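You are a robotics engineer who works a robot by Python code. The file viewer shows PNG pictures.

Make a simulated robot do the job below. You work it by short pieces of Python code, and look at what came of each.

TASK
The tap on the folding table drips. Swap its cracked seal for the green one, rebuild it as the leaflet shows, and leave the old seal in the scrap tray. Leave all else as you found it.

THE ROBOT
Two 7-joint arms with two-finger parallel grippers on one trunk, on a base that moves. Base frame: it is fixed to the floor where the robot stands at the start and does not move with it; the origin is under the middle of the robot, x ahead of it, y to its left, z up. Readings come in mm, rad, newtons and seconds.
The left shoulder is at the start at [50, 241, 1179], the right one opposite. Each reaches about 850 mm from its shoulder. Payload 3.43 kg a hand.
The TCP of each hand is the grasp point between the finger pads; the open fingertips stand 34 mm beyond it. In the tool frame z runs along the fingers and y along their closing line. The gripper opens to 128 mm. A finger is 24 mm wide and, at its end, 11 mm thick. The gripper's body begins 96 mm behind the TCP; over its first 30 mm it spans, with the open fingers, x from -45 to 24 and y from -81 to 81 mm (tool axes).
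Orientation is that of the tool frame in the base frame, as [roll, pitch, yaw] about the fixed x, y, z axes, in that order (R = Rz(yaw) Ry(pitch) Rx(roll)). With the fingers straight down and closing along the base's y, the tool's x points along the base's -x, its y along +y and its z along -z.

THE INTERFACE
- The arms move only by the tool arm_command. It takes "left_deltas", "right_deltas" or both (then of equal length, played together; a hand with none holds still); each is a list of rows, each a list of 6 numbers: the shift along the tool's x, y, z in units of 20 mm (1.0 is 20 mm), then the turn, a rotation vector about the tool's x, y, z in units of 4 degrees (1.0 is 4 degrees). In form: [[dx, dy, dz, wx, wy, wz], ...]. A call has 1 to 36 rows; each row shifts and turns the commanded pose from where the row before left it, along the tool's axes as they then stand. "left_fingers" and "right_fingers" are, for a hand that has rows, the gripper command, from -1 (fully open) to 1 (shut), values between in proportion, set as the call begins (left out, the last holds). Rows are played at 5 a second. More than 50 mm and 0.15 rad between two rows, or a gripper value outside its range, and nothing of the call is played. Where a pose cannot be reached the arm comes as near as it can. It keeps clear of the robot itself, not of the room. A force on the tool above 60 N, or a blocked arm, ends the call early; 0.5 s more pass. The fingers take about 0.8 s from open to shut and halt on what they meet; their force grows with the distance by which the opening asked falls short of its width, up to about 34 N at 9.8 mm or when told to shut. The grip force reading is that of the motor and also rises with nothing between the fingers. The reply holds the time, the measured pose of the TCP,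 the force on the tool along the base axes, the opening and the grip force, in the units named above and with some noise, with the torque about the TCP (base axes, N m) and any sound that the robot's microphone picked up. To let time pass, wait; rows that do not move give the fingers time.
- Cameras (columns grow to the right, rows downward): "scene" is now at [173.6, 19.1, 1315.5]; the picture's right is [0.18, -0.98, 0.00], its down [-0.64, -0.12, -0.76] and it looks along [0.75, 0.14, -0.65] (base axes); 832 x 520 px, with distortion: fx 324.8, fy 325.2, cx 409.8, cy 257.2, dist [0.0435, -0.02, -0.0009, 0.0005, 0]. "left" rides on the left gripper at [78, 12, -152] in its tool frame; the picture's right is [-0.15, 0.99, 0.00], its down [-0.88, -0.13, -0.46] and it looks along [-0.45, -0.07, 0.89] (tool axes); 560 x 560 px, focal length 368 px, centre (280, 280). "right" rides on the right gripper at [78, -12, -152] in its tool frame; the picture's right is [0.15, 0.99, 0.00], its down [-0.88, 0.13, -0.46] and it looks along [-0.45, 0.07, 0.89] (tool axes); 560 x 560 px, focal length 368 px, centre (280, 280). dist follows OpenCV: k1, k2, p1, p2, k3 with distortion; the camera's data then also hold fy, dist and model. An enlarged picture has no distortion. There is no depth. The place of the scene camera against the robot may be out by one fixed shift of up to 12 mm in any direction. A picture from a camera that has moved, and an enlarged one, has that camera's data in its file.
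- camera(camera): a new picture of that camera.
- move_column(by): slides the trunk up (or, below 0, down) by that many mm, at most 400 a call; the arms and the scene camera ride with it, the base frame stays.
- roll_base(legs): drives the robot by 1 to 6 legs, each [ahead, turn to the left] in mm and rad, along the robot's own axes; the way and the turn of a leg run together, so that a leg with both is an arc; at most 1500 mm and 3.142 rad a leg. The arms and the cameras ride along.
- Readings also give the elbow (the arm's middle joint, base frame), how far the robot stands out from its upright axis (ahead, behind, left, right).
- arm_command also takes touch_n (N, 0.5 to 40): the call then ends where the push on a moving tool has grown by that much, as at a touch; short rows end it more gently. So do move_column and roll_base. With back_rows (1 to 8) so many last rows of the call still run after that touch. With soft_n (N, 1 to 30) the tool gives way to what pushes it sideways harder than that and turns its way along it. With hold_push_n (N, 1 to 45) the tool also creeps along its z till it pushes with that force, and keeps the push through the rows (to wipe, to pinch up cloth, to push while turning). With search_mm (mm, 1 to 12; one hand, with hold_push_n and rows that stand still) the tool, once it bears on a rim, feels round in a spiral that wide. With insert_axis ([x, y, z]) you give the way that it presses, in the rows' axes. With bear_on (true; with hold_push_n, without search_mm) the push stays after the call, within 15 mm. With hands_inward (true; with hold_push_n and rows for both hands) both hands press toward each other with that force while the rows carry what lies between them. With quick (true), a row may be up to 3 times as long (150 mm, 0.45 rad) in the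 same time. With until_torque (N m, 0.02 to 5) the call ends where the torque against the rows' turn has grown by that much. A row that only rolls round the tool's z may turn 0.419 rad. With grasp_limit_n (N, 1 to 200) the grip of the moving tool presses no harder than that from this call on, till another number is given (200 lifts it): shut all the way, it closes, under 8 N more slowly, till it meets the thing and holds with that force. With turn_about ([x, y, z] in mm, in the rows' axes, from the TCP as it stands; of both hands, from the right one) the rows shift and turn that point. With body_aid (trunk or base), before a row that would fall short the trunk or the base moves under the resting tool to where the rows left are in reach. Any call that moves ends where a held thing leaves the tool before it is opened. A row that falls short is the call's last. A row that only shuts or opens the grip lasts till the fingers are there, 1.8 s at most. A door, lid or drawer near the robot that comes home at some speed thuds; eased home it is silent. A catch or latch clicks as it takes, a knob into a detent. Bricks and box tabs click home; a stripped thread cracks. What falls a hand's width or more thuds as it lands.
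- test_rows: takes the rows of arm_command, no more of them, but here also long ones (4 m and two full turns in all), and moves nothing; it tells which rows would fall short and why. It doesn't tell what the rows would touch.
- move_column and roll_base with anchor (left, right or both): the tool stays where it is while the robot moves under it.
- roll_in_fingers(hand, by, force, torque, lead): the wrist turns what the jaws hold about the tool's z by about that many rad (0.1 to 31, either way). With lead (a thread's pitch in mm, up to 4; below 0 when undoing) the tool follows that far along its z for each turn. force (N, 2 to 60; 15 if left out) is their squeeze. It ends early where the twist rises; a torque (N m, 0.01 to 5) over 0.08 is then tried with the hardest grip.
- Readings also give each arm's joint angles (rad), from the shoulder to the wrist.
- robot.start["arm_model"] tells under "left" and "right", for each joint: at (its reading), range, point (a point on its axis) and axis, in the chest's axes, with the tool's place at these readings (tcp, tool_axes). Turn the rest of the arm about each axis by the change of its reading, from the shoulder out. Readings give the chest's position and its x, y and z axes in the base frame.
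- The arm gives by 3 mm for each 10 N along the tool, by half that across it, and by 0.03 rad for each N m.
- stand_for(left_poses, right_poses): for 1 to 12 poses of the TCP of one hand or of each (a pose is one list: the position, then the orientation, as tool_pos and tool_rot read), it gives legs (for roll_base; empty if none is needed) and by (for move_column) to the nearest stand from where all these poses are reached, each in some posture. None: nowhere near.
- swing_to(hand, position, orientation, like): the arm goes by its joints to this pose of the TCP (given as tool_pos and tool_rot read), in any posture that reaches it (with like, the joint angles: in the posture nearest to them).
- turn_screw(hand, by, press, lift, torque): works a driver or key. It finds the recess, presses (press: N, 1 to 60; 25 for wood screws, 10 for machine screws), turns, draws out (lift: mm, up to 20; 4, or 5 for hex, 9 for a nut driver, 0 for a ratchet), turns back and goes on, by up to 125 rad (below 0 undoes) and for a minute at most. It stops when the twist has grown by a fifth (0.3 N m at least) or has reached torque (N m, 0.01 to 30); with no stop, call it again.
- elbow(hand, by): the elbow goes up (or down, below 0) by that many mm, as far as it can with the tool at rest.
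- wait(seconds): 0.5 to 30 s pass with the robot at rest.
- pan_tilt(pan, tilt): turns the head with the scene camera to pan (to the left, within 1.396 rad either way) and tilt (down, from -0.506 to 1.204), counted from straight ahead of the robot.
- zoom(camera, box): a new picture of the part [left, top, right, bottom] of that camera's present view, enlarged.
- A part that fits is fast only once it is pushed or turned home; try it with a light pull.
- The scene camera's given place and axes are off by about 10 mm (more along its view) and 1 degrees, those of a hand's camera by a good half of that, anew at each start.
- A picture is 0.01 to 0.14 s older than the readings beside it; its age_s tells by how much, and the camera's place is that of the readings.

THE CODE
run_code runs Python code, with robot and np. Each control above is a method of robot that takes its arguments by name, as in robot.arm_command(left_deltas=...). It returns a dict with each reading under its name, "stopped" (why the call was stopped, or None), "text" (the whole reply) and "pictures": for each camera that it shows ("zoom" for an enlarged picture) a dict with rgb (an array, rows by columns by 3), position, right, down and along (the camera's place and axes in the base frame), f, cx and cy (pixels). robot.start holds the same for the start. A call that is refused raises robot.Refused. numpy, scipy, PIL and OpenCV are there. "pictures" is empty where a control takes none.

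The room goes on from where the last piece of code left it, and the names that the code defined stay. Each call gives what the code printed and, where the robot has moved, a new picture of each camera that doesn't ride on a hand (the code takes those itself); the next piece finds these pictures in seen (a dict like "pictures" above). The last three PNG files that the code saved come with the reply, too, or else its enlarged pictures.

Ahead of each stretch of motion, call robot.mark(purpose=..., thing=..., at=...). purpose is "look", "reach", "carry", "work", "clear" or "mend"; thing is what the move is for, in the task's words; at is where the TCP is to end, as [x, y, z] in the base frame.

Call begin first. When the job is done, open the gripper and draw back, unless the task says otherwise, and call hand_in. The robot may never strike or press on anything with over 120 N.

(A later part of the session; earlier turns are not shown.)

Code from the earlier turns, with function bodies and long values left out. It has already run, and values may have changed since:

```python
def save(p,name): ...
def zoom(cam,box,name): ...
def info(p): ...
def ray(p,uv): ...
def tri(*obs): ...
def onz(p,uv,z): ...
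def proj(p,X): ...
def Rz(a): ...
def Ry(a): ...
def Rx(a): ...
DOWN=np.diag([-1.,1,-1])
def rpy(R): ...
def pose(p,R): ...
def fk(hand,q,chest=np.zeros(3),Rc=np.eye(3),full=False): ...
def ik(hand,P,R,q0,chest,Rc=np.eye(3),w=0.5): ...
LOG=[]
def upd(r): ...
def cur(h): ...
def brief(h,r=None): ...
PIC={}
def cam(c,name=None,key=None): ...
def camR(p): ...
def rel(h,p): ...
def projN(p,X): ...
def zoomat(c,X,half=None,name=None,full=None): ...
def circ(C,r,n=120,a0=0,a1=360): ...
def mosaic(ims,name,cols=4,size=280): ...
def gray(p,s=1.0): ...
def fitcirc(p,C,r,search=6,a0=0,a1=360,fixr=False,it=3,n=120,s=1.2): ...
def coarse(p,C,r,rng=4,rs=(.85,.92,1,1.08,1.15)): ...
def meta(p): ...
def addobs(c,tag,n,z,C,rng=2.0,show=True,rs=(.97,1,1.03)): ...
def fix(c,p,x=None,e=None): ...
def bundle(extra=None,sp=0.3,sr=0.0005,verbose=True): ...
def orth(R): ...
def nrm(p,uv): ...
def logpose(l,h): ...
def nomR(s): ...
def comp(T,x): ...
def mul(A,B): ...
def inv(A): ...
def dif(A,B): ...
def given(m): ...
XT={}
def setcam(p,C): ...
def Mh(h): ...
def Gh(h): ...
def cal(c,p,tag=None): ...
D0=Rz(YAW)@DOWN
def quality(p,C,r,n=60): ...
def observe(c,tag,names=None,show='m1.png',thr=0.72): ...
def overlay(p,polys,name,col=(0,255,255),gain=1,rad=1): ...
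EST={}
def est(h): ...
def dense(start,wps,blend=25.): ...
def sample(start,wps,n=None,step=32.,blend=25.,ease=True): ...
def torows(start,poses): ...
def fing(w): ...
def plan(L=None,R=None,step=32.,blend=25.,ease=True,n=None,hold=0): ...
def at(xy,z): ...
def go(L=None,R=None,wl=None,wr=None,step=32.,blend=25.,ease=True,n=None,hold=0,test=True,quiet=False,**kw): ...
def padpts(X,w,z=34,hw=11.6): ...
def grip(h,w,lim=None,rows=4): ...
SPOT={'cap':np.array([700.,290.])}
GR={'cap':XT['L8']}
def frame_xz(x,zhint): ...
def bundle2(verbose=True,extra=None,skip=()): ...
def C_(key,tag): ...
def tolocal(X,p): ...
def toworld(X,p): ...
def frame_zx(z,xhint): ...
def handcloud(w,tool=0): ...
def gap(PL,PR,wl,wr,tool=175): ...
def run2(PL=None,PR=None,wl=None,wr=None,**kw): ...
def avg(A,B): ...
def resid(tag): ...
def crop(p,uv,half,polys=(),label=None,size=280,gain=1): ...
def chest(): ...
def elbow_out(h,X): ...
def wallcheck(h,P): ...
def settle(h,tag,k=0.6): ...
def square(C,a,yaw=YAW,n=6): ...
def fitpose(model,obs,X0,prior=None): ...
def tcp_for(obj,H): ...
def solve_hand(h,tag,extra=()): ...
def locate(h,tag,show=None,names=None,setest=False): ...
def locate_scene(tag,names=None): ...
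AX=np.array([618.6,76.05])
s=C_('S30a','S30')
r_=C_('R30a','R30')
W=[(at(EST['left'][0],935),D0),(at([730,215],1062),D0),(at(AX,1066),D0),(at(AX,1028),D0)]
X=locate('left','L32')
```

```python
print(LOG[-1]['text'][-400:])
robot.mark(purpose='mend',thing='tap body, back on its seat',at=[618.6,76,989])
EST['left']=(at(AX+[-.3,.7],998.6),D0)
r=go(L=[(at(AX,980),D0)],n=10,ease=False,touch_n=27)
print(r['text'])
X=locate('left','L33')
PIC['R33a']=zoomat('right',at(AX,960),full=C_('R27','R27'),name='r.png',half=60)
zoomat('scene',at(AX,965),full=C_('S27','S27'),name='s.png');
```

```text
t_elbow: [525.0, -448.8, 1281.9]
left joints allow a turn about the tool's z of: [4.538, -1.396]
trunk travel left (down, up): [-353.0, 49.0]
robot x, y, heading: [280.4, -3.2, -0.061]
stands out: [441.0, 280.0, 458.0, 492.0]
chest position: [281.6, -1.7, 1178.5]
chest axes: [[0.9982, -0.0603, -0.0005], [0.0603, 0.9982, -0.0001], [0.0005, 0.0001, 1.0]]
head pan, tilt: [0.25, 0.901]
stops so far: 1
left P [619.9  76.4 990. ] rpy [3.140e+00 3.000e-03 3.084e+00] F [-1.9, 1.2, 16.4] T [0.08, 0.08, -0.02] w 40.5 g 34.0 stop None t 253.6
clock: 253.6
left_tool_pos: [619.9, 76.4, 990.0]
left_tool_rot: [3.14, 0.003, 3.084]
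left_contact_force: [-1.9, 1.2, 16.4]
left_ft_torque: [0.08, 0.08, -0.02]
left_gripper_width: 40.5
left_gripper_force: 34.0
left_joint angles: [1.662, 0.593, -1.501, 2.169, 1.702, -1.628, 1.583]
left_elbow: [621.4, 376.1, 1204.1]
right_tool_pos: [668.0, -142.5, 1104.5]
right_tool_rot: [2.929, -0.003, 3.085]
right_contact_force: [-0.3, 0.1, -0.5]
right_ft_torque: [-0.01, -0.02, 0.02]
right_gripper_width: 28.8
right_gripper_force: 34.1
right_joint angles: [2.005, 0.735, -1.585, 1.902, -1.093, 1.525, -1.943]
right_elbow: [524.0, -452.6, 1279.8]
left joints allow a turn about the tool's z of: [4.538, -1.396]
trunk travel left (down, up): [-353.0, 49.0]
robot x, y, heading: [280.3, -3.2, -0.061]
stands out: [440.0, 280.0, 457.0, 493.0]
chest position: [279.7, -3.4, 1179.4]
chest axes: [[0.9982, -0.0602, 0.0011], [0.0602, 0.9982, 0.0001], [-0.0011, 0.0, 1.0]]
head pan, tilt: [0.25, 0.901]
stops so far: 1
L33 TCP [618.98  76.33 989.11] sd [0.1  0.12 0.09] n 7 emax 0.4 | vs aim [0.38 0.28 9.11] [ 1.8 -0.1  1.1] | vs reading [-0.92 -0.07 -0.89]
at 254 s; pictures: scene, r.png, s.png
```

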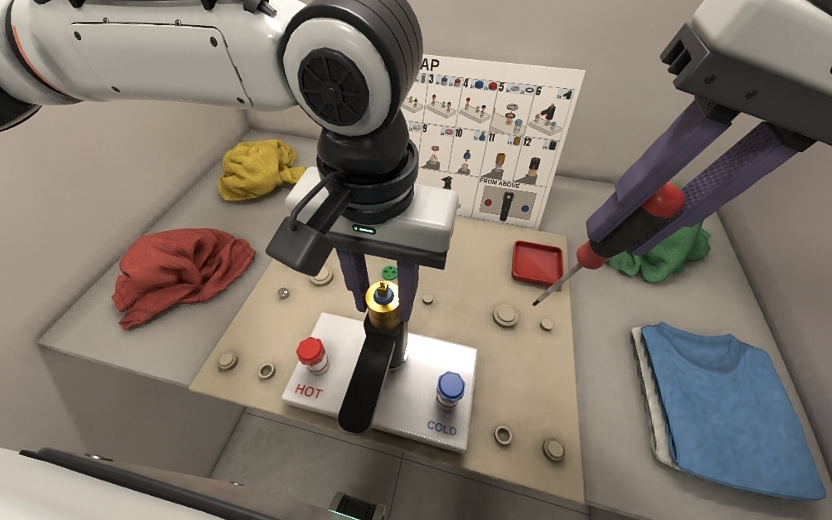

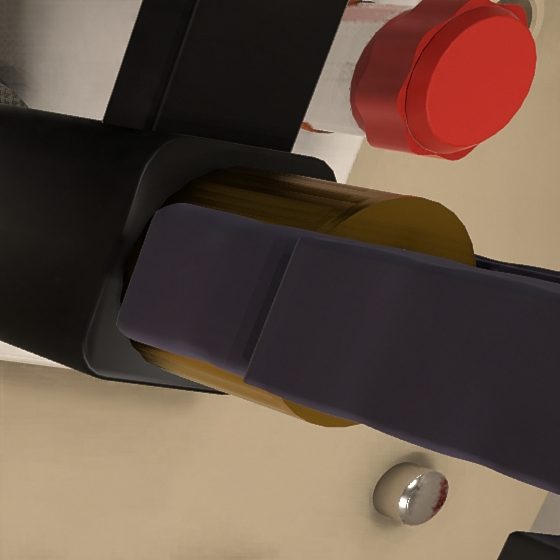

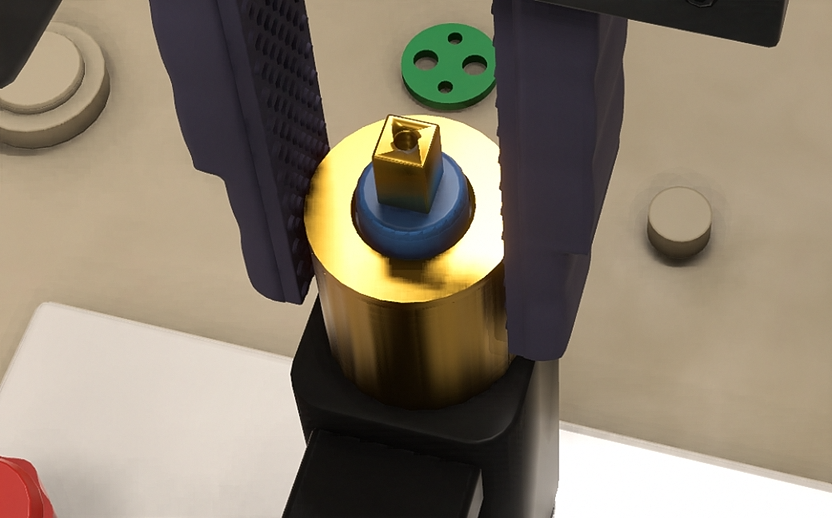

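```python
robot.mark(purpose='work',thing='brass sleeve',at=[618.6,76,990])
go(L=[(at(AX,989.2),D0)],n=3,ease=False)
r=upd(robot.arm_command(left_deltas=[[0,0,0,0,0,-1.0]]*4+[[0,0,-0.001,0,0,-2.0]]*3+[[0]*6]*2,until_torque=0.8)); EST.pop('left',None); brief('left'); print(r['text'][-330:])
locate_scene('S34'); resid('S34')
zoomat('scene',at(AX,965),full=C_('S27','S27'),name='s.png');
```

```text
left P [617.3  77.8 989. ] rpy [-3.14   0.006  3.085] F [0.0, -0.7, -5.8] T [-0.08, -0.12, -0.01] w 40.5 g 34.5 stop None t 254.7
left P [618.7  75.5 988.9] rpy [ 3.14  -0.004 -2.501] F [-1.1, -0.4, -6.1] T [0.0, -0.03, 0.0] w 40.5 g 34.1 stop None t 256.8
 the tool's z of: [5.236, -0.698]
trunk travel left (down, up): [-353.0, 49.0]
robot x, y, heading: [280.4, -3.3, -0.061]
stands out: [441.0, 280.0, 457.0, 493.0]
chest position: [281.4, -3.1, 1180.5]
chest axes: [[0.9982, -0.0603, -0.0003], [0.0603, 0.9982, 0.0], [0.0003, 0.0, 1.0]]
head pan, tilt: [0.25, 0.901]
stops so far: 1
   spR [-0.01  0.01]   lpR [-0.13 -0.04]   spRR [0.03 0.09]   ringL [ 0.01 -0.01]   pedFL [0.05 0.04]   ringR [-0.01 -0.02]   pedFR [ 0.06 -0.08]   cold [-0.05  0.04]
at 257 s; pictures: scene, s.png
```

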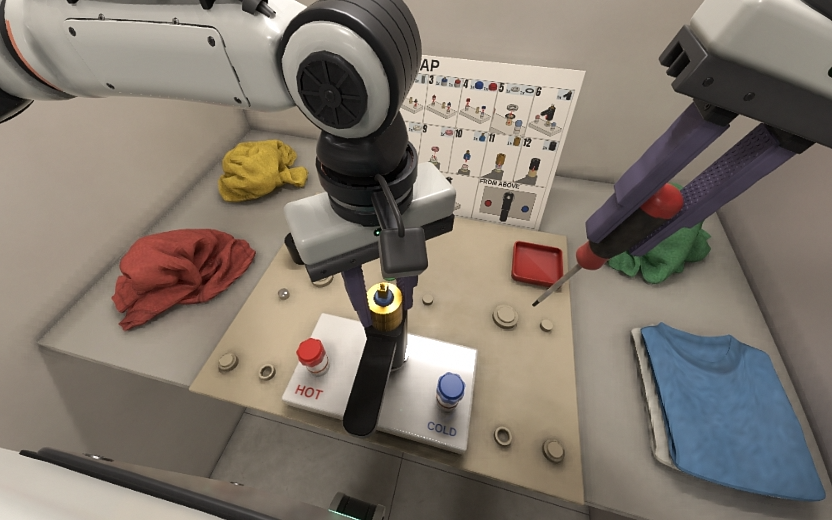

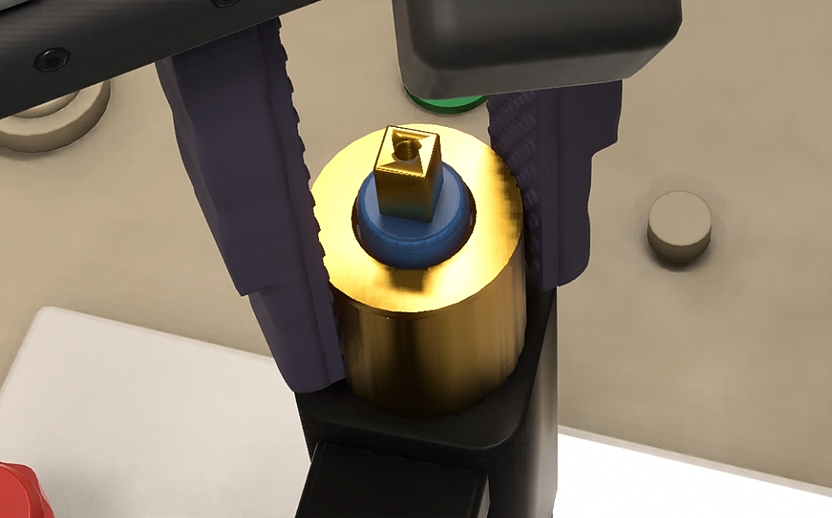

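```python
r=upd(robot.roll_in_fingers(hand='left',by=-12.6,force=15,torque=0.5,lead=-1.5)); print(r['text'])
PIC['R35a']=zoomat('right',at(AX,960),full=C_('R27','R27'),name='r.png',half=60)
zoomat('scene',at(AX,965),full=C_('S27','S27'),name='s.png');
```

```text
clock: 314.1
left_tool_pos: [617.3, 74.7, 992.2]
left_tool_rot: [-3.138, 0.001, -2.466]
left_contact_force: [-0.6, 0.1, -0.1]
left_mean force: [-0.15, -0.17, -0.16]
left_ft_torque: [0.01, -0.02, 0.01]
left_gripper_width: 62.0
left_gripper_force: 0.0
left_joint angles: [1.393, 0.548, -1.225, 2.176, 1.585, -1.862, 2.34]
left_elbow: [623.9, 364.0, 1142.2]
right_tool_pos: [667.7, -141.9, 1105.2]
right_tool_rot: [2.929, -0.003, 3.085]
right_contact_force: [-0.3, -0.6, -0.7]
right_mean force: [-0.18, 0.09, -0.78]
right_ft_torque: [0.02, -0.02, 0.02]
right_gripper_width: 28.8
right_gripper_force: 33.6
right_joint angles: [2.0, 0.737, -1.59, 1.909, -1.1, 1.518, -1.943]
right_elbow: [524.9, -452.9, 1285.1]
trunk travel left (down, up): [-354.0, 47.0]
robot x, y, heading: [280.4, -3.3, -0.061]
stands out: [441.0, 280.0, 452.0, 493.0]
chest position: [279.8, -2.5, 1183.5]
chest axes: [[0.9982, -0.0603, -0.0001], [0.0603, 0.9982, 0.0], [0.0001, 0.0, 1.0]]
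head pan, tilt: [0.25, 0.901]
stops so far: 1
fingers rolled: -12.601
strokes: 5
at 314 s; pictures: scene, r.png, s.png
```

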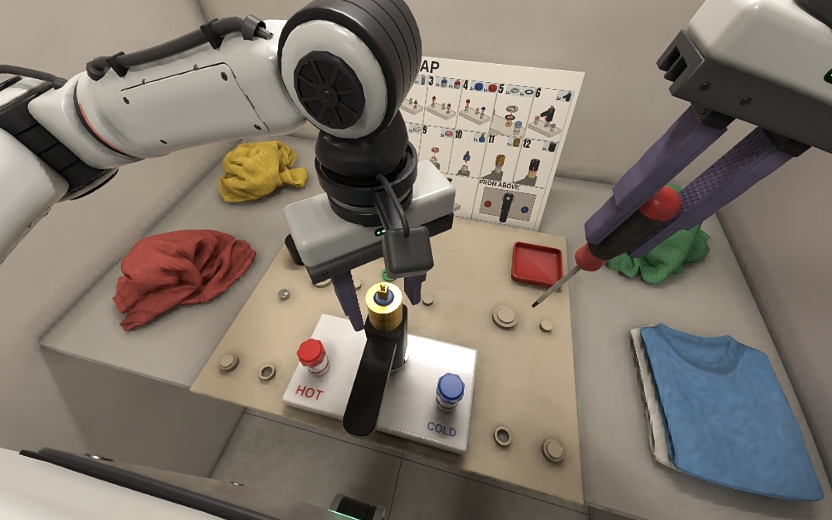

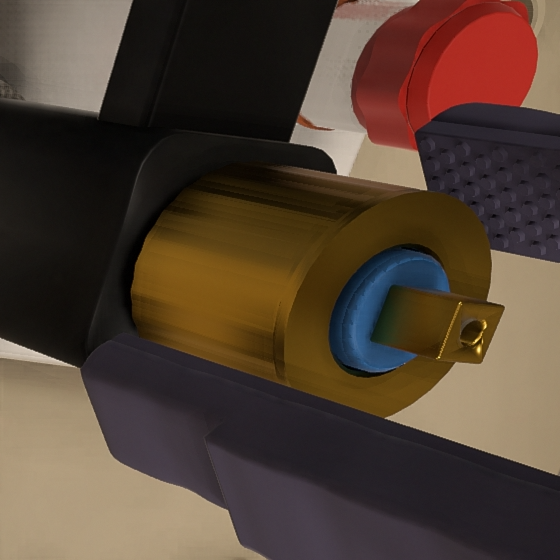

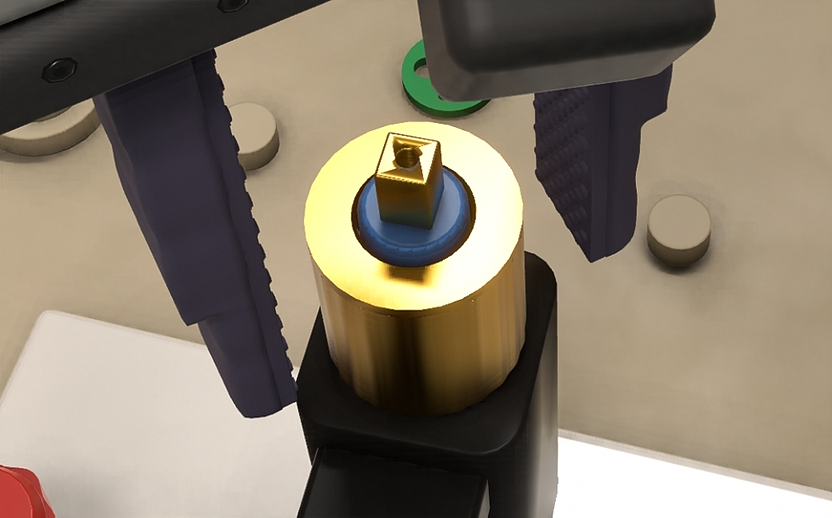

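```python
def circ3(views,C,r,rng=1.5):
    # centre of a level circle from several calibrated pictures
    C=np.array(C,float)
    for it in range(2):
        obs=[];rs=[]
        for p in views:
            c,rr,e=fitcirc(p,*coarse(p,C,r,rng=rng,rs=(1,)),search=3); obs.append((p,projN(p,c)[0])); rs.append(round(float(rr),2))
        A=np.zeros((3,3)); b=np.zeros(3)
        for p,uv in obs:
            o,d=ray(p,uv); M=np.eye(3)-np.outer(d,d); A+=M; b+=M@o
        C=np.linalg.solve(A,b)
    print('circle',C.round(2),'r',rs,'res',tri(*obs)[1]); return C
locate_scene('S35'); locate('right','R35')
s=C_(zoomat('scene',at(AX,975),full=C_('S35','S35')),'S35'); r_=C_(zoomat('right',at(AX,975),full=C_('R35','R35'),half=60),'R35')
circ3([s,r_],at(AX,986),20.4,rng=2.5)
overlay(r_,[circ(at(AX,986),20.4,40),square(at(AX,1007),9.6,n=2)],'r.png')
```

```text
R35 TCP [ 668.11 -141.78 1104.85] sd [0.24 0.18 0.16] n 8 emax 0.4 | vs aim [ 0.11 -1.78 -2.15] [3.5 1.8 2. ] | vs reading [ 0.41  0.12 -0.35]
circle [618.51  75.99 987.02] r [20.43, 20.38] res [0.1, 0.1]
at 314 s; pictures: r.png
```

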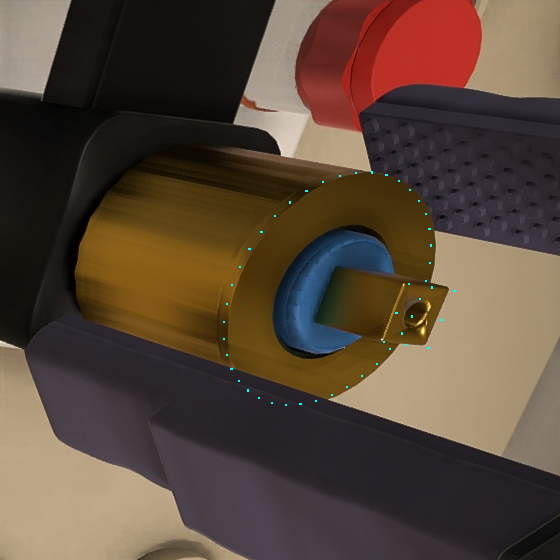

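```python
r=upd(robot.roll_in_fingers(hand='left',by=-12.6,force=15,lead=-1.5)); EST.pop('left',None); print(r['text'][-260:]); brief('left')
X=locate('left','L36'); locate_scene('S36'); locate('right','R36')
PIC['R36a']=zoomat('right',at(AX,975),full=C_('R36','R36'),name='r.png',half=60)
PIC['S36a']=zoomat('scene',at(AX,975),full=C_('S36','S36'),name='s.png'); PIC['L36a']=zoom('left',[190,210,370,390],'l.png')
```

```text
st position: [281.5, -2.7, 1185.2]
chest axes: [[0.9982, -0.0603, -0.0001], [0.0603, 0.9982, -0.0001], [0.0001, 0.0001, 1.0]]
head pan, tilt: [0.25, 0.901]
stops so far: 1
fingers rolled: -12.601
strokes: 5
stopped: it has come off its thread and is still held
left P [618.9  77.5 999.6] rpy [-3.141  0.004 -2.431] F [0.2, -0.9, -0.4] T [0.03, 0.03, -0.01] w 41.0 g 13.2 stop it has come off its thread and is still held t 372.0
L36 TCP [619.1   76.77 999.99] sd [0.12 0.11 0.11] n 6 emax 0.6 | vs aim [ 0.2  -0.73  0.39] [-0.9  0.   0.6] | vs reading [ 0.2  -0.73  0.39]
  drop hot 2.6
R36 TCP [ 668.33 -141.93 1104.06] sd [0.24 0.18 0.16] n 8 emax 0.6 | vs aim [ 0.33 -1.93 -2.94] [3.9 2.5 2.1] | vs reading [-0.47 -0.33  0.06]
at 372 s; pictures: scene, r.png, s.png, l.png
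```

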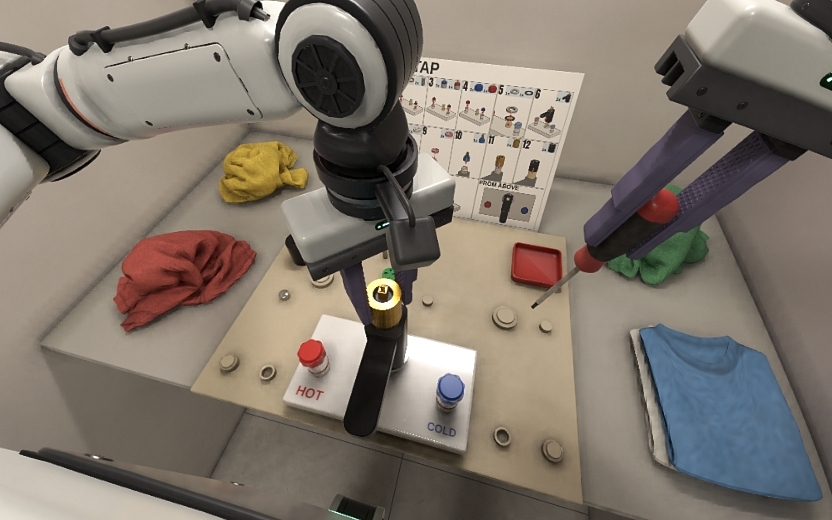

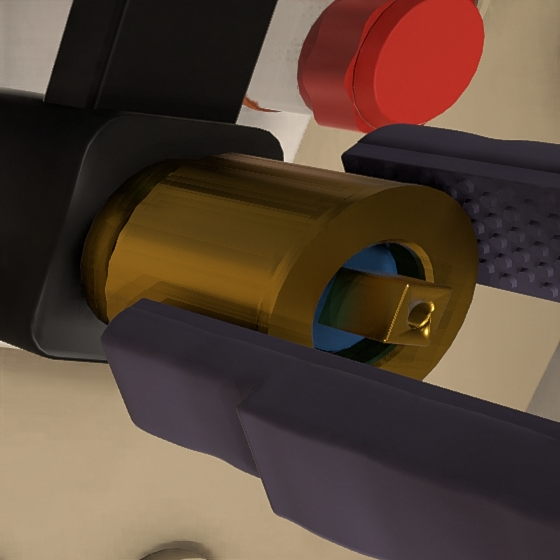

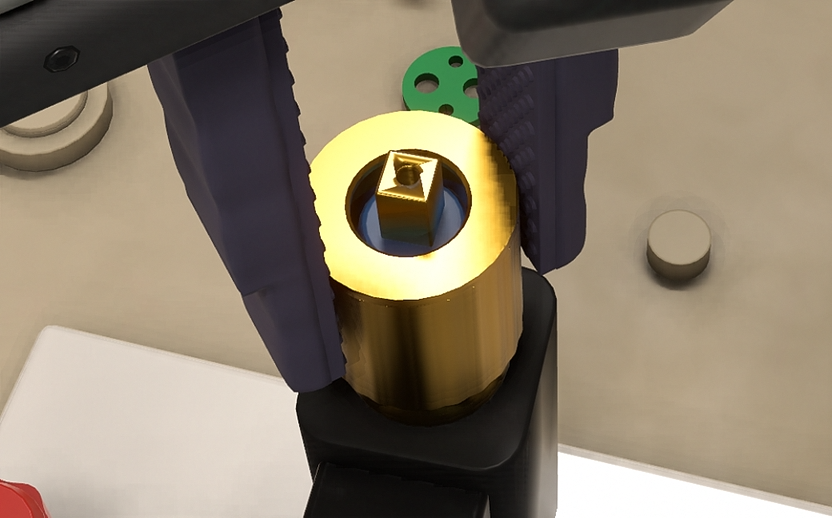

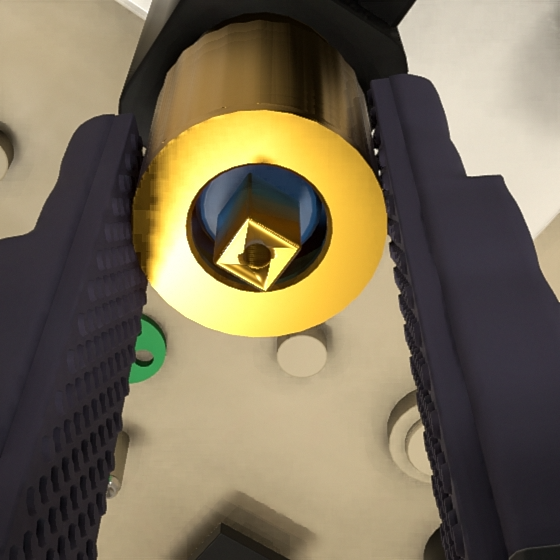

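```python
s=C_('S36a','S36'); r_=C_('R36a','R36'); l=C_('L36a','L36')
c=circ3([s,r_,l],at(AX,994.5),20.4,rng=2.5); print(tolocal(XT['L36'],c))
EST['left']=XT['L36']; R36=XT['L36'][1]; yaw36=np.degrees(np.arctan2(-R36[1,0],-R36[0,0])); print(yaw36)
Rs=Rz(yaw36)@DOWN; off=(XT['L36'][0]-c)[:2]
SPOT['sleeve']=np.array([850.,45.])
W=[(at(AX+off,1008),Rs),(at(AX+off,1088),Rs),(at([780,60],1075),D0),(at(SPOT['sleeve'],930),D0),(at(SPOT['sleeve'],852),D0)]
P=sample(est('left'),W,blend=[3,15,70,40],step=30); print(gap(P,[est('right')]*len(P),41,29),wallcheck('left',P))
```

```text
circle [619.36  76.87 995.3 ] r [20.41, 20.33, 20.45] res [0.1, 0.0, 0.1]
[-0.23927599 -0.08497973  4.69300989]
40.748796958997794
[83, 78, 71, 65, 55, 49, 41, 39, 39, 35, 37, 48, 60, 76, 97, 115, 125, 136, 140, 139, 141, 142, 143] 217
at 372 s; pictures: none, as the robot has not moved
```

```python
robot.mark(purpose='carry',thing='brass sleeve',at=[850,45,843])
go(L=W,blend=[3,15,70,40],step=30)
r=go(L=[(at(SPOT['sleeve'],838),D0)],n=7,ease=False,touch_n=2.5)
X=locate('left','L37'); GR['sleeve_down']=X
locate_scene('S37'); locate('right','R37')
PIC['S37a']=zoomat('scene',at(AX,968),full=C_('S37','S37'),name='s.png'); PIC['R37a']=zoomat('right',at(AX,970),full=C_('R37','R37'),name='r.png',half=50)
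```

```text
left P [847.1  45.2 851.3] rpy [-3.142e+00 -2.000e-03  3.080e+00] F [0.2, -0.2, -1.4] T [0.01, -0.03, -0.02] w 40.3 g 33.3 stop None t 376.9
left P [848.7  44.9 841.4] rpy [-3.142  0.     3.08 ] F [0.1, -0.1, -0.4] T [-0.02, -0.02, -0.02] w 40.3 g 32.9 stop stopped in row 7 (left hand): the force on the tool changed by as much as was asked; the commanded pose now lies on the row's line, as far along as the tool got t 378.9
L37 TCP [848.28  44.95 841.16] sd [0.11 0.16 0.42] n 1 emax 0.1 | vs aim [-0.42  0.05 -0.24] [ 0.   0.4 -0.2] | vs reading [-0.42  0.05 -0.24]
  drop hot 2.5
R37 TCP [ 668.25 -142.   1104.06] sd [0.24 0.18 0.16] n 8 emax 0.7 | vs aim [ 0.25 -2.   -2.94] [4.  2.5 2.1] | vs reading [-0.55 -0.3   0.06]
at 379 s; pictures: scene, s.png, r.png
```

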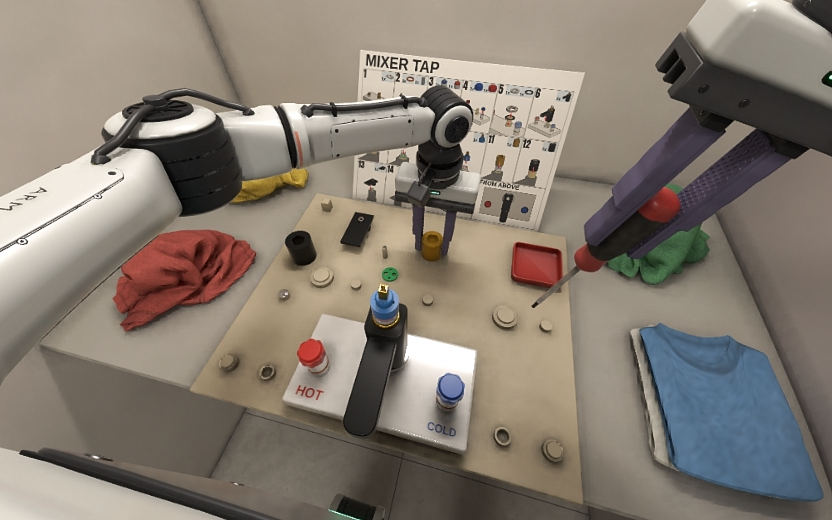

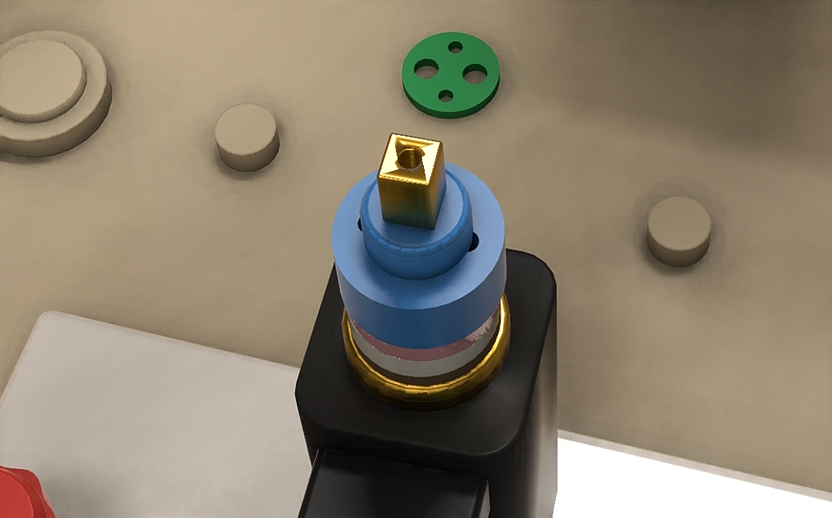

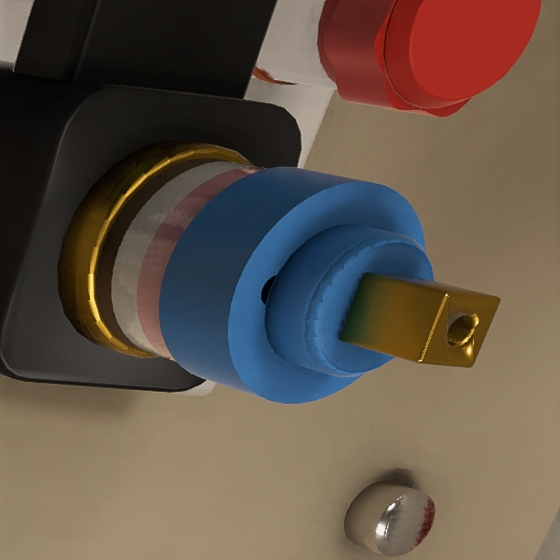

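```python
s=C_('S37a','S37'); r_=C_('R37a','R37')
cb=circ3([s,r_],at(AX,980),16.6,rng=3)
print('stem',[tri((s,a),(r_,b)) for a,b in(((378,177),(500,297)),((391,133),(476,367)),((443,141),(419,361)),((433,185),(446,291)))])
def zof(p,uv,r,c=AX):
    # height at which a pixel's ray meets the near side of an upright cylinder
    o,d=ray(p,uv); a=d[:2]@d[:2]; b=2*d[:2]@(o[:2]-c); cc=(o[:2]-c)@(o[:2]-c)-r*r; t=(-b-np.sqrt(b*b-4*a*cc))/(2*a); return round(float((o+t*d)[2]),2)
z2=PIC['R37b']=zoomat('right',at(AX+[0,-15],957),full=C_('R37','R37'),half=25); z2=C_('R37b','R37')
im=overlay(z2,[circ(at(AX,z),15.4,50,200,340) for z in(946,950,956,962)]+[circ(at(AX,966),16.5,50,200,340)],'r.png',gain=2)
z3=PIC['S37b']=zoomat('scene',at(AX+[-15,0],957),full=C_('S37','S37'),half=30); z3=C_('S37b','S37')
im=overlay(z3,[circ(at(AX,z),15.4,50,110,250) for z in(946,950,956,962)]+[circ(at(AX,966),16.5,50,110,250)],'s.png',gain=1.6)
```

```text
circle [618.9   75.76 979.93] r [16.47, 16.46] res [0.0, 0.0]
stem [(array([ 614.1,   80.4, 1005.7]), [0.1, 0.1]), (array([ 623.5,   80.4, 1006.2]), [0.1, 0.1]), (array([ 623.4,   70.6, 1006.2]), [0.1, 0.1]), (array([ 613.7,   70.2, 1006.6]), [0.2, 0.2])]
at 379 s; pictures: r.png, s.png
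```

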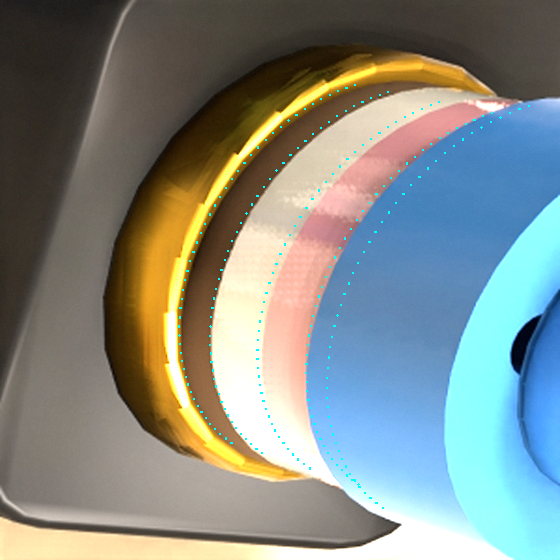

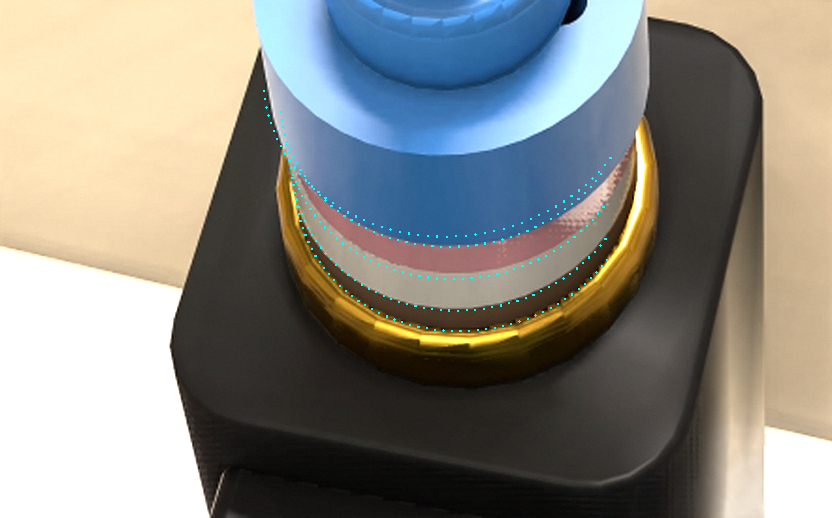

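```python
EST['left']=(GR['sleeve_down'][0]+[.7,0,0],D0)
robot.mark(purpose='clear',thing='brass sleeve',at=[848,45,900])
grip('left',52,rows=1)
robot.mark(purpose='reach',thing='blue cartridge',at=[618.9,75.8,1000])
W=[(at(EST['left'][0],935),D0),(at([770,60],1060),D0),(at(AX,1066),D0),(at(AX,1028),D0)]
go(L=W,blend=[40,70,18],step=36)
X=settle('left','L38',0.7)
PIC['L38a']=zoom('left',[215,165,335,285],'l.png')
```

```text
left P [848.8  44.9 841.3] rpy [-3.142  0.     3.08 ] F [0.3, -0.9, 0.2] T [0.01, 0.03, -0.01] w 51.4 g 0.1 stop None t 379.6
left P [ 616.5   75.2 1027.2] rpy [-3.142  0.     3.08 ] F [0.5, 0.5, -0.4] T [0.01, 0.03, 0.01] w 51.4 g 0.0 stop None t 383.2
L38 TCP [ 617.33   75.63 1028.09] sd [0.12 0.12 0.07] n 10 emax 0.5 | vs aim [-1.27 -0.42  0.09] [ 0.6  0.7 -2. ] | vs reading [0.83 0.43 0.89]
at 383 s; pictures: scene, l.png
```

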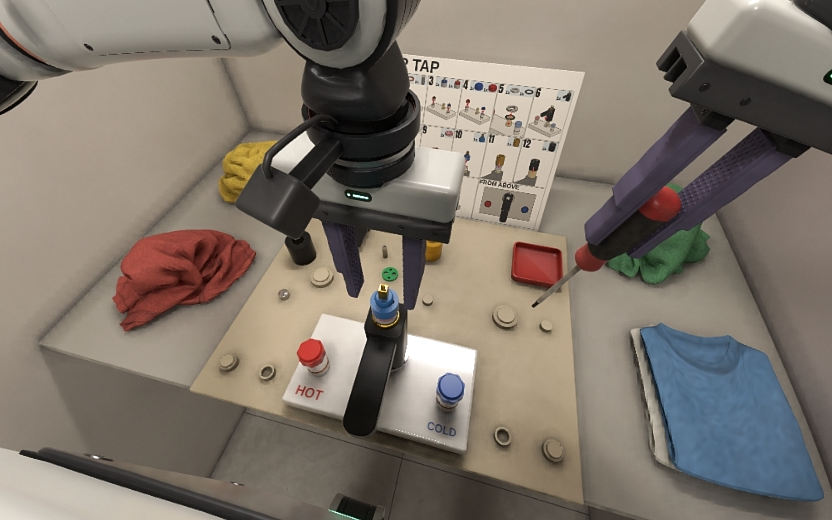

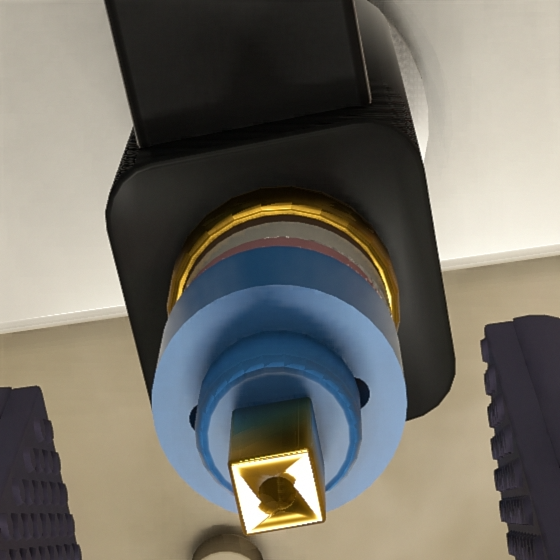

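```python
BLUE=np.array([618.85,75.8])
go(L=[(at(BLUE,1000),D0)],step=12)
grip('left',0,rows=1)
X=locate('left','L39'); GR['blue']=X; PIC['L39a']=zoom('left',[215,205,335,325],'l.png')
robot.mark(purpose='work',thing='blue cartridge',at=[618.9,75.8,1025])
r=go(L=[(at(BLUE,1022),D0)],n=8,ease=False,touch_n=7)
X=settle('left','L40',0.5); PIC['L40a']=zoom('left',[215,205,335,325],'l2.png')
zoomat('scene',at(AX,972),full=C_('S37','S37'),name='s.png');
```

```text
left P [619.9  77.  999.7] rpy [-3.142  0.     3.08 ] F [0.2, 0.4, 0.1] T [0.02, 0.0, 0.04] w 51.4 g 0.0 stop None t 384.5
left P [620.   76.6 999.6] rpy [-3.14  0.    3.08] F [0.1, 0.5, 0.5] T [-0.02, 0.0, -0.01] w 31.5 g 34.1 stop None t 385.5
L39 TCP [ 619.13   76.63 1000.38] sd [0.11 0.12 0.09] n 7 emax 0.7 | vs aim [0.28 0.83 0.38] [-2.   0.7 -1.9] | vs reading [-0.87  0.03  0.78]
left P [ 620.7   75.1 1021.6] rpy [-3.14  0.    3.08] F [0.2, 0.7, -0.8] T [0.05, 0.02, 0.0] w 31.5 g 33.6 stop None t 387.6
L40 TCP [ 620.61   75.45 1022.23] sd [0.11 0.12 0.07] n 9 emax 0.6 | vs aim [ 1.76 -0.35  0.23] [-1.3  1.3 -1.9] | vs reading [-0.09  0.35  0.63]
at 388 s; pictures: scene, l.png, l2.png, s.png
```

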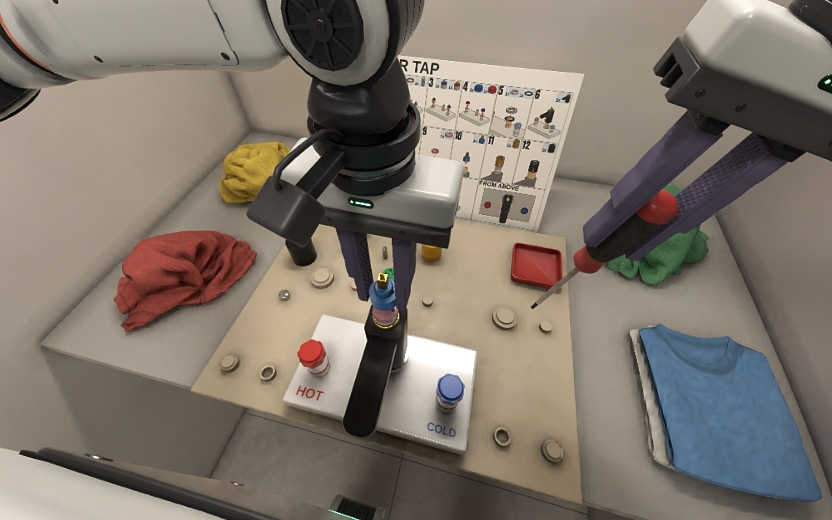

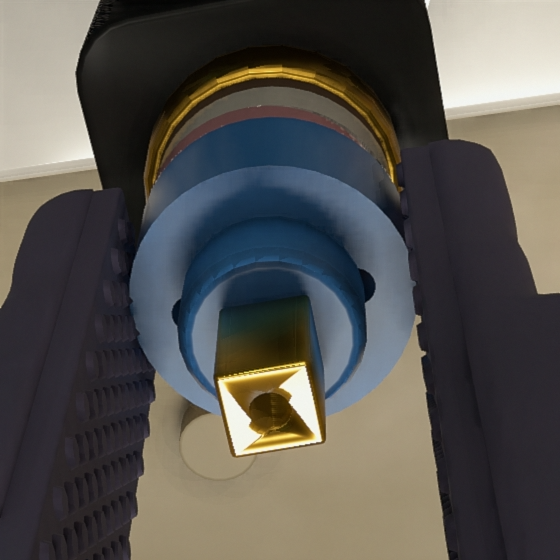

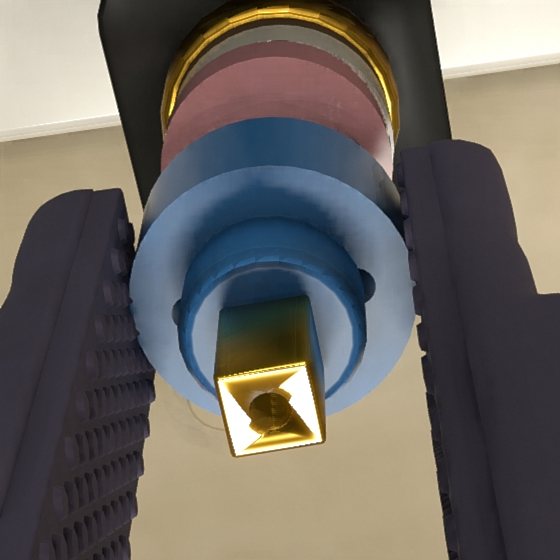

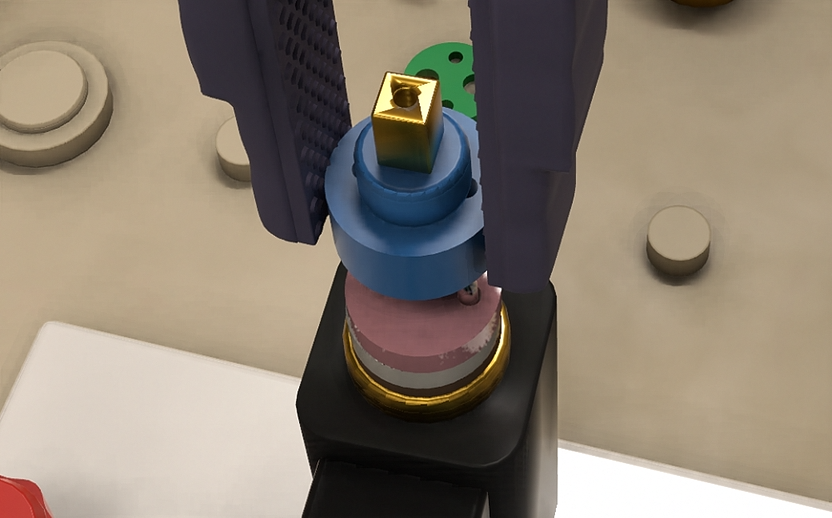

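```python
SPOT['blue']=np.array([785.,-8.])
robot.mark(purpose='carry',thing='blue cartridge',at=[785,-8,829])
W=[(at(BLUE,1036),D0),(at([750,15],1020),D0),(at(SPOT['blue'],900),D0),(at(SPOT['blue'],837),D0)]
P=sample(est('left'),W,blend=[7,60,30],step=32); print(gap(P,[est('right')]*len(P),33,29))
```

```text
[62, 58, 49, 44, 42, 40, 41, 47, 49, 58, 65, 73, 77, 75, 74]
at 388 s; pictures: none, as the robot has not moved
```

```python
go(L=W,blend=[7,60,30],step=32)
r=go(L=[(at(SPOT['blue'],824),D0)],n=7,ease=False,touch_n=2.5)
X=locate('left','L41'); GR['blue_down']=X; PIC['L41a']=zoom('left',[215,205,335,325],'l.png')
locate_scene('S41'); locate('right','R41')
PIC['S41a']=zoomat('scene',at(AX,962),full=C_('S41','S41'),name='s.png',half=45); PIC['R41a']=zoomat('right',at(AX,962),full=C_('R41','R41'),name='r.png',half=36)
```

```text
left P [785.8  -4.9 837.6] rpy [-3.14   0.     3.078] F [0.3, 0.5, -0.5] T [-0.01, -0.02, -0.01] w 31.5 g 34.3 stop None t 391.0
left P [785.4  -6.6 829. ] rpy [-3.139e+00 -2.000e-03  3.082e+00] F [0.8, 0.3, 0.2] T [-0.05, 0.0, 0.03] w 31.5 g 34.0 stop stopped in row 6 (left hand): the force on the tool changed by as much as was asked; the commanded pose now lies on the row's line, as far along as the tool got t 392.8
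L41 TCP [785.58  -7.23 828.74] sd [0.06 0.1  0.1 ] n 2 emax 0.2 | vs aim [ 0.18 -0.63 -0.26] [ 0.3 -1.3 -2.2] | vs reading [ 0.18 -0.63 -0.26]
  drop hot 2.3
R41 TCP [ 668.26 -141.96 1104.08] sd [0.24 0.18 0.16] n 8 emax 0.7 | vs aim [ 0.26 -1.96 -2.92] [4.  2.4 2.3] | vs reading [-0.54 -0.26  0.08]
at 393 s; pictures: scene, l.png, s.png, r.png
```

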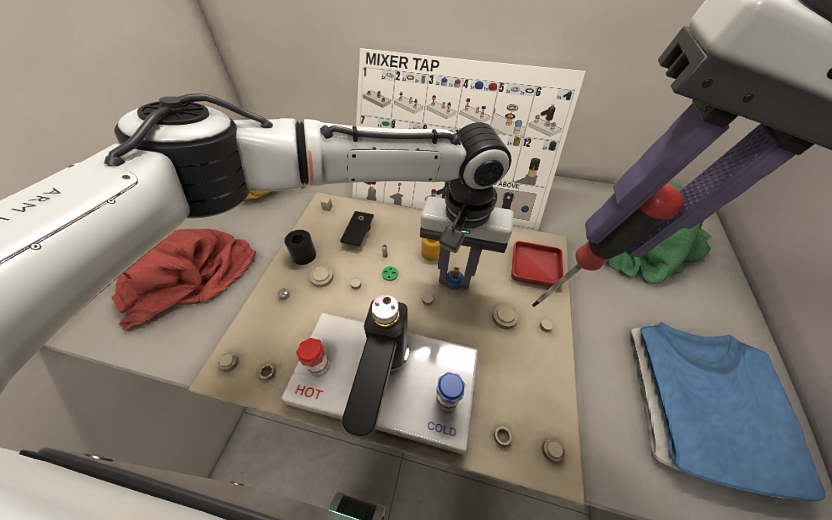

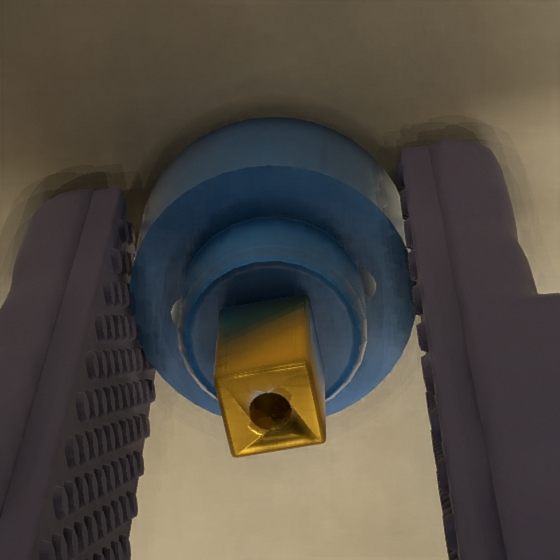

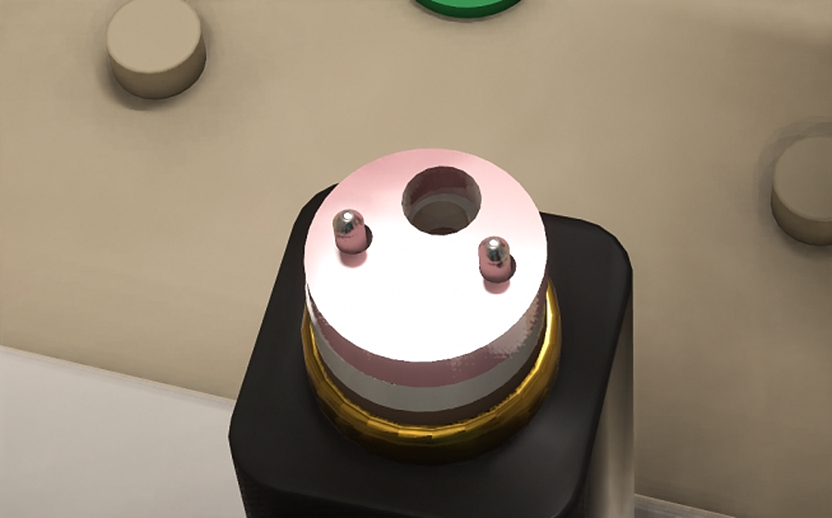

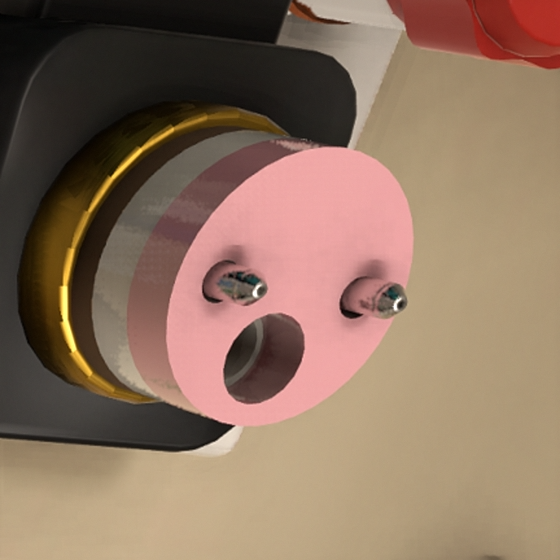

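```python
s=C_('S41a','S41'); r_=C_('R41a','R41')
pa=tri((s,(347,215)),(r_,(400,302))); pb=tri((s,(494,243)),(r_,(260,291))); print(pa,pb)
PINC=(pa[0]+pb[0])/2; d=pa[0]-pb[0]; print(PINC,np.degrees(np.arctan2(-d[0],d[1])),np.linalg.norm(d))
cp=circ3([s,r_],at(AX,963.7),15.4,rng=2)
EST['left']=(GR['blue_down'][0],D0)
robot.mark(purpose='clear',thing='blue cartridge',at=[785,-8,900])
grip('left',46,rows=1)
robot.mark(purpose='reach',thing='pink disc',at=[float(cp[0]),float(cp[1]),992])
W=[(at(EST['left'][0],900),D0),(at([740,25],1025),D0),(at(cp,1032),D0),(at(cp,1008),D0)]
go(L=W,blend=[30,60,12],step=36)
X=settle('left','L42',0.7)
PIC['L42a']=zoom('left',[215,185,335,305],'l.png')
```

```text
(array([618.7,  85.5, 970.1]), [0.2, 0.2]) (array([618.4,  66.5, 970.1]), [0.0, 0.0])
[618.55  76.   970.1 ] -0.904595033732893 19.00236827345476
circle [618.82  75.77 963.97] r [15.47, 15.47] res [0.0, 0.0]
left P [785.4  -6.5 828.9] rpy [-3.139e+00 -2.000e-03  3.082e+00] F [0.4, 0.3, -0.5] T [0.01, 0.01, -0.01] w 46.0 g 0.1 stop None t 393.4
left P [ 615.    73.3 1007.6] rpy [-3.139e+00 -2.000e-03  3.082e+00] F [0.1, -0.5, 0.5] T [-0.01, 0.01, 0.01] w 46.0 g 0.0 stop None t 396.4
L42 TCP [ 615.94   74.65 1009.6 ] sd [0.11 0.12 0.09] n 8 emax 0.6 | vs aim [-2.89 -1.12  1.6 ] [-1.5 -0.6 -1.8] | vs reading [0.94 1.35 2.  ]
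at 396 s; pictures: scene, l.png
```

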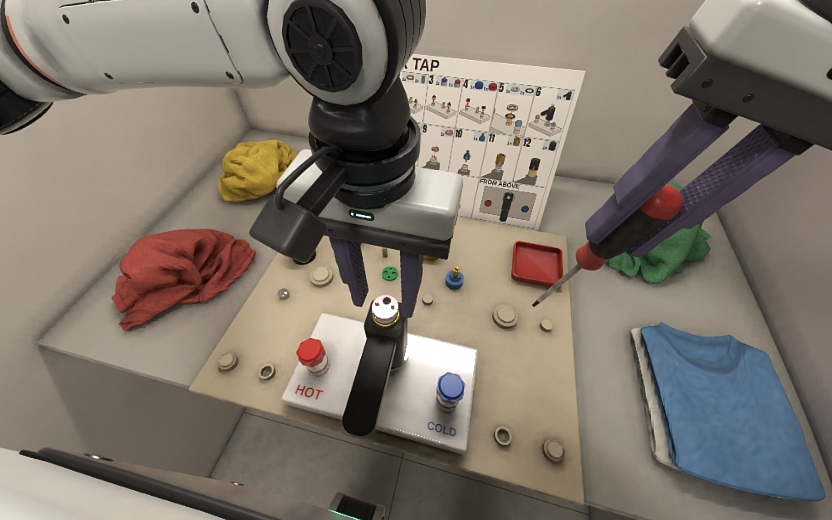

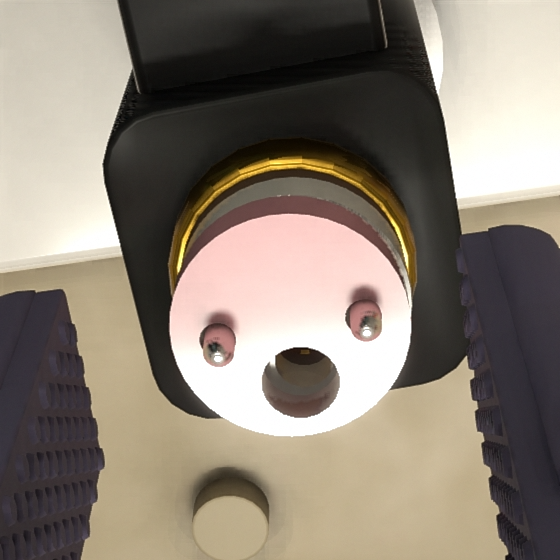

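```python
go(L=[(at(cp,992.3),D0)],step=8)
X=locate('left','L43')
zoomat('scene',at(AX,962),full=C_('S41','S41'),name='s.png',half=45);
```

```text
left P [619.3  74.6 993. ] rpy [-3.139e+00 -2.000e-03  3.082e+00] F [1.1, -0.9, 0.7] T [0.02, -0.01, 0.0] w 46.0 g 0.0 stop None t 397.6
L43 TCP [619.56  76.14 992.52] sd [0.1  0.11 0.08] n 8 emax 0.6 | vs aim [0.74 0.37 0.22] [-0.8  1.6 -1.5] | vs reading [ 0.26  1.54 -0.48]
at 398 s; pictures: scene, s.png
```

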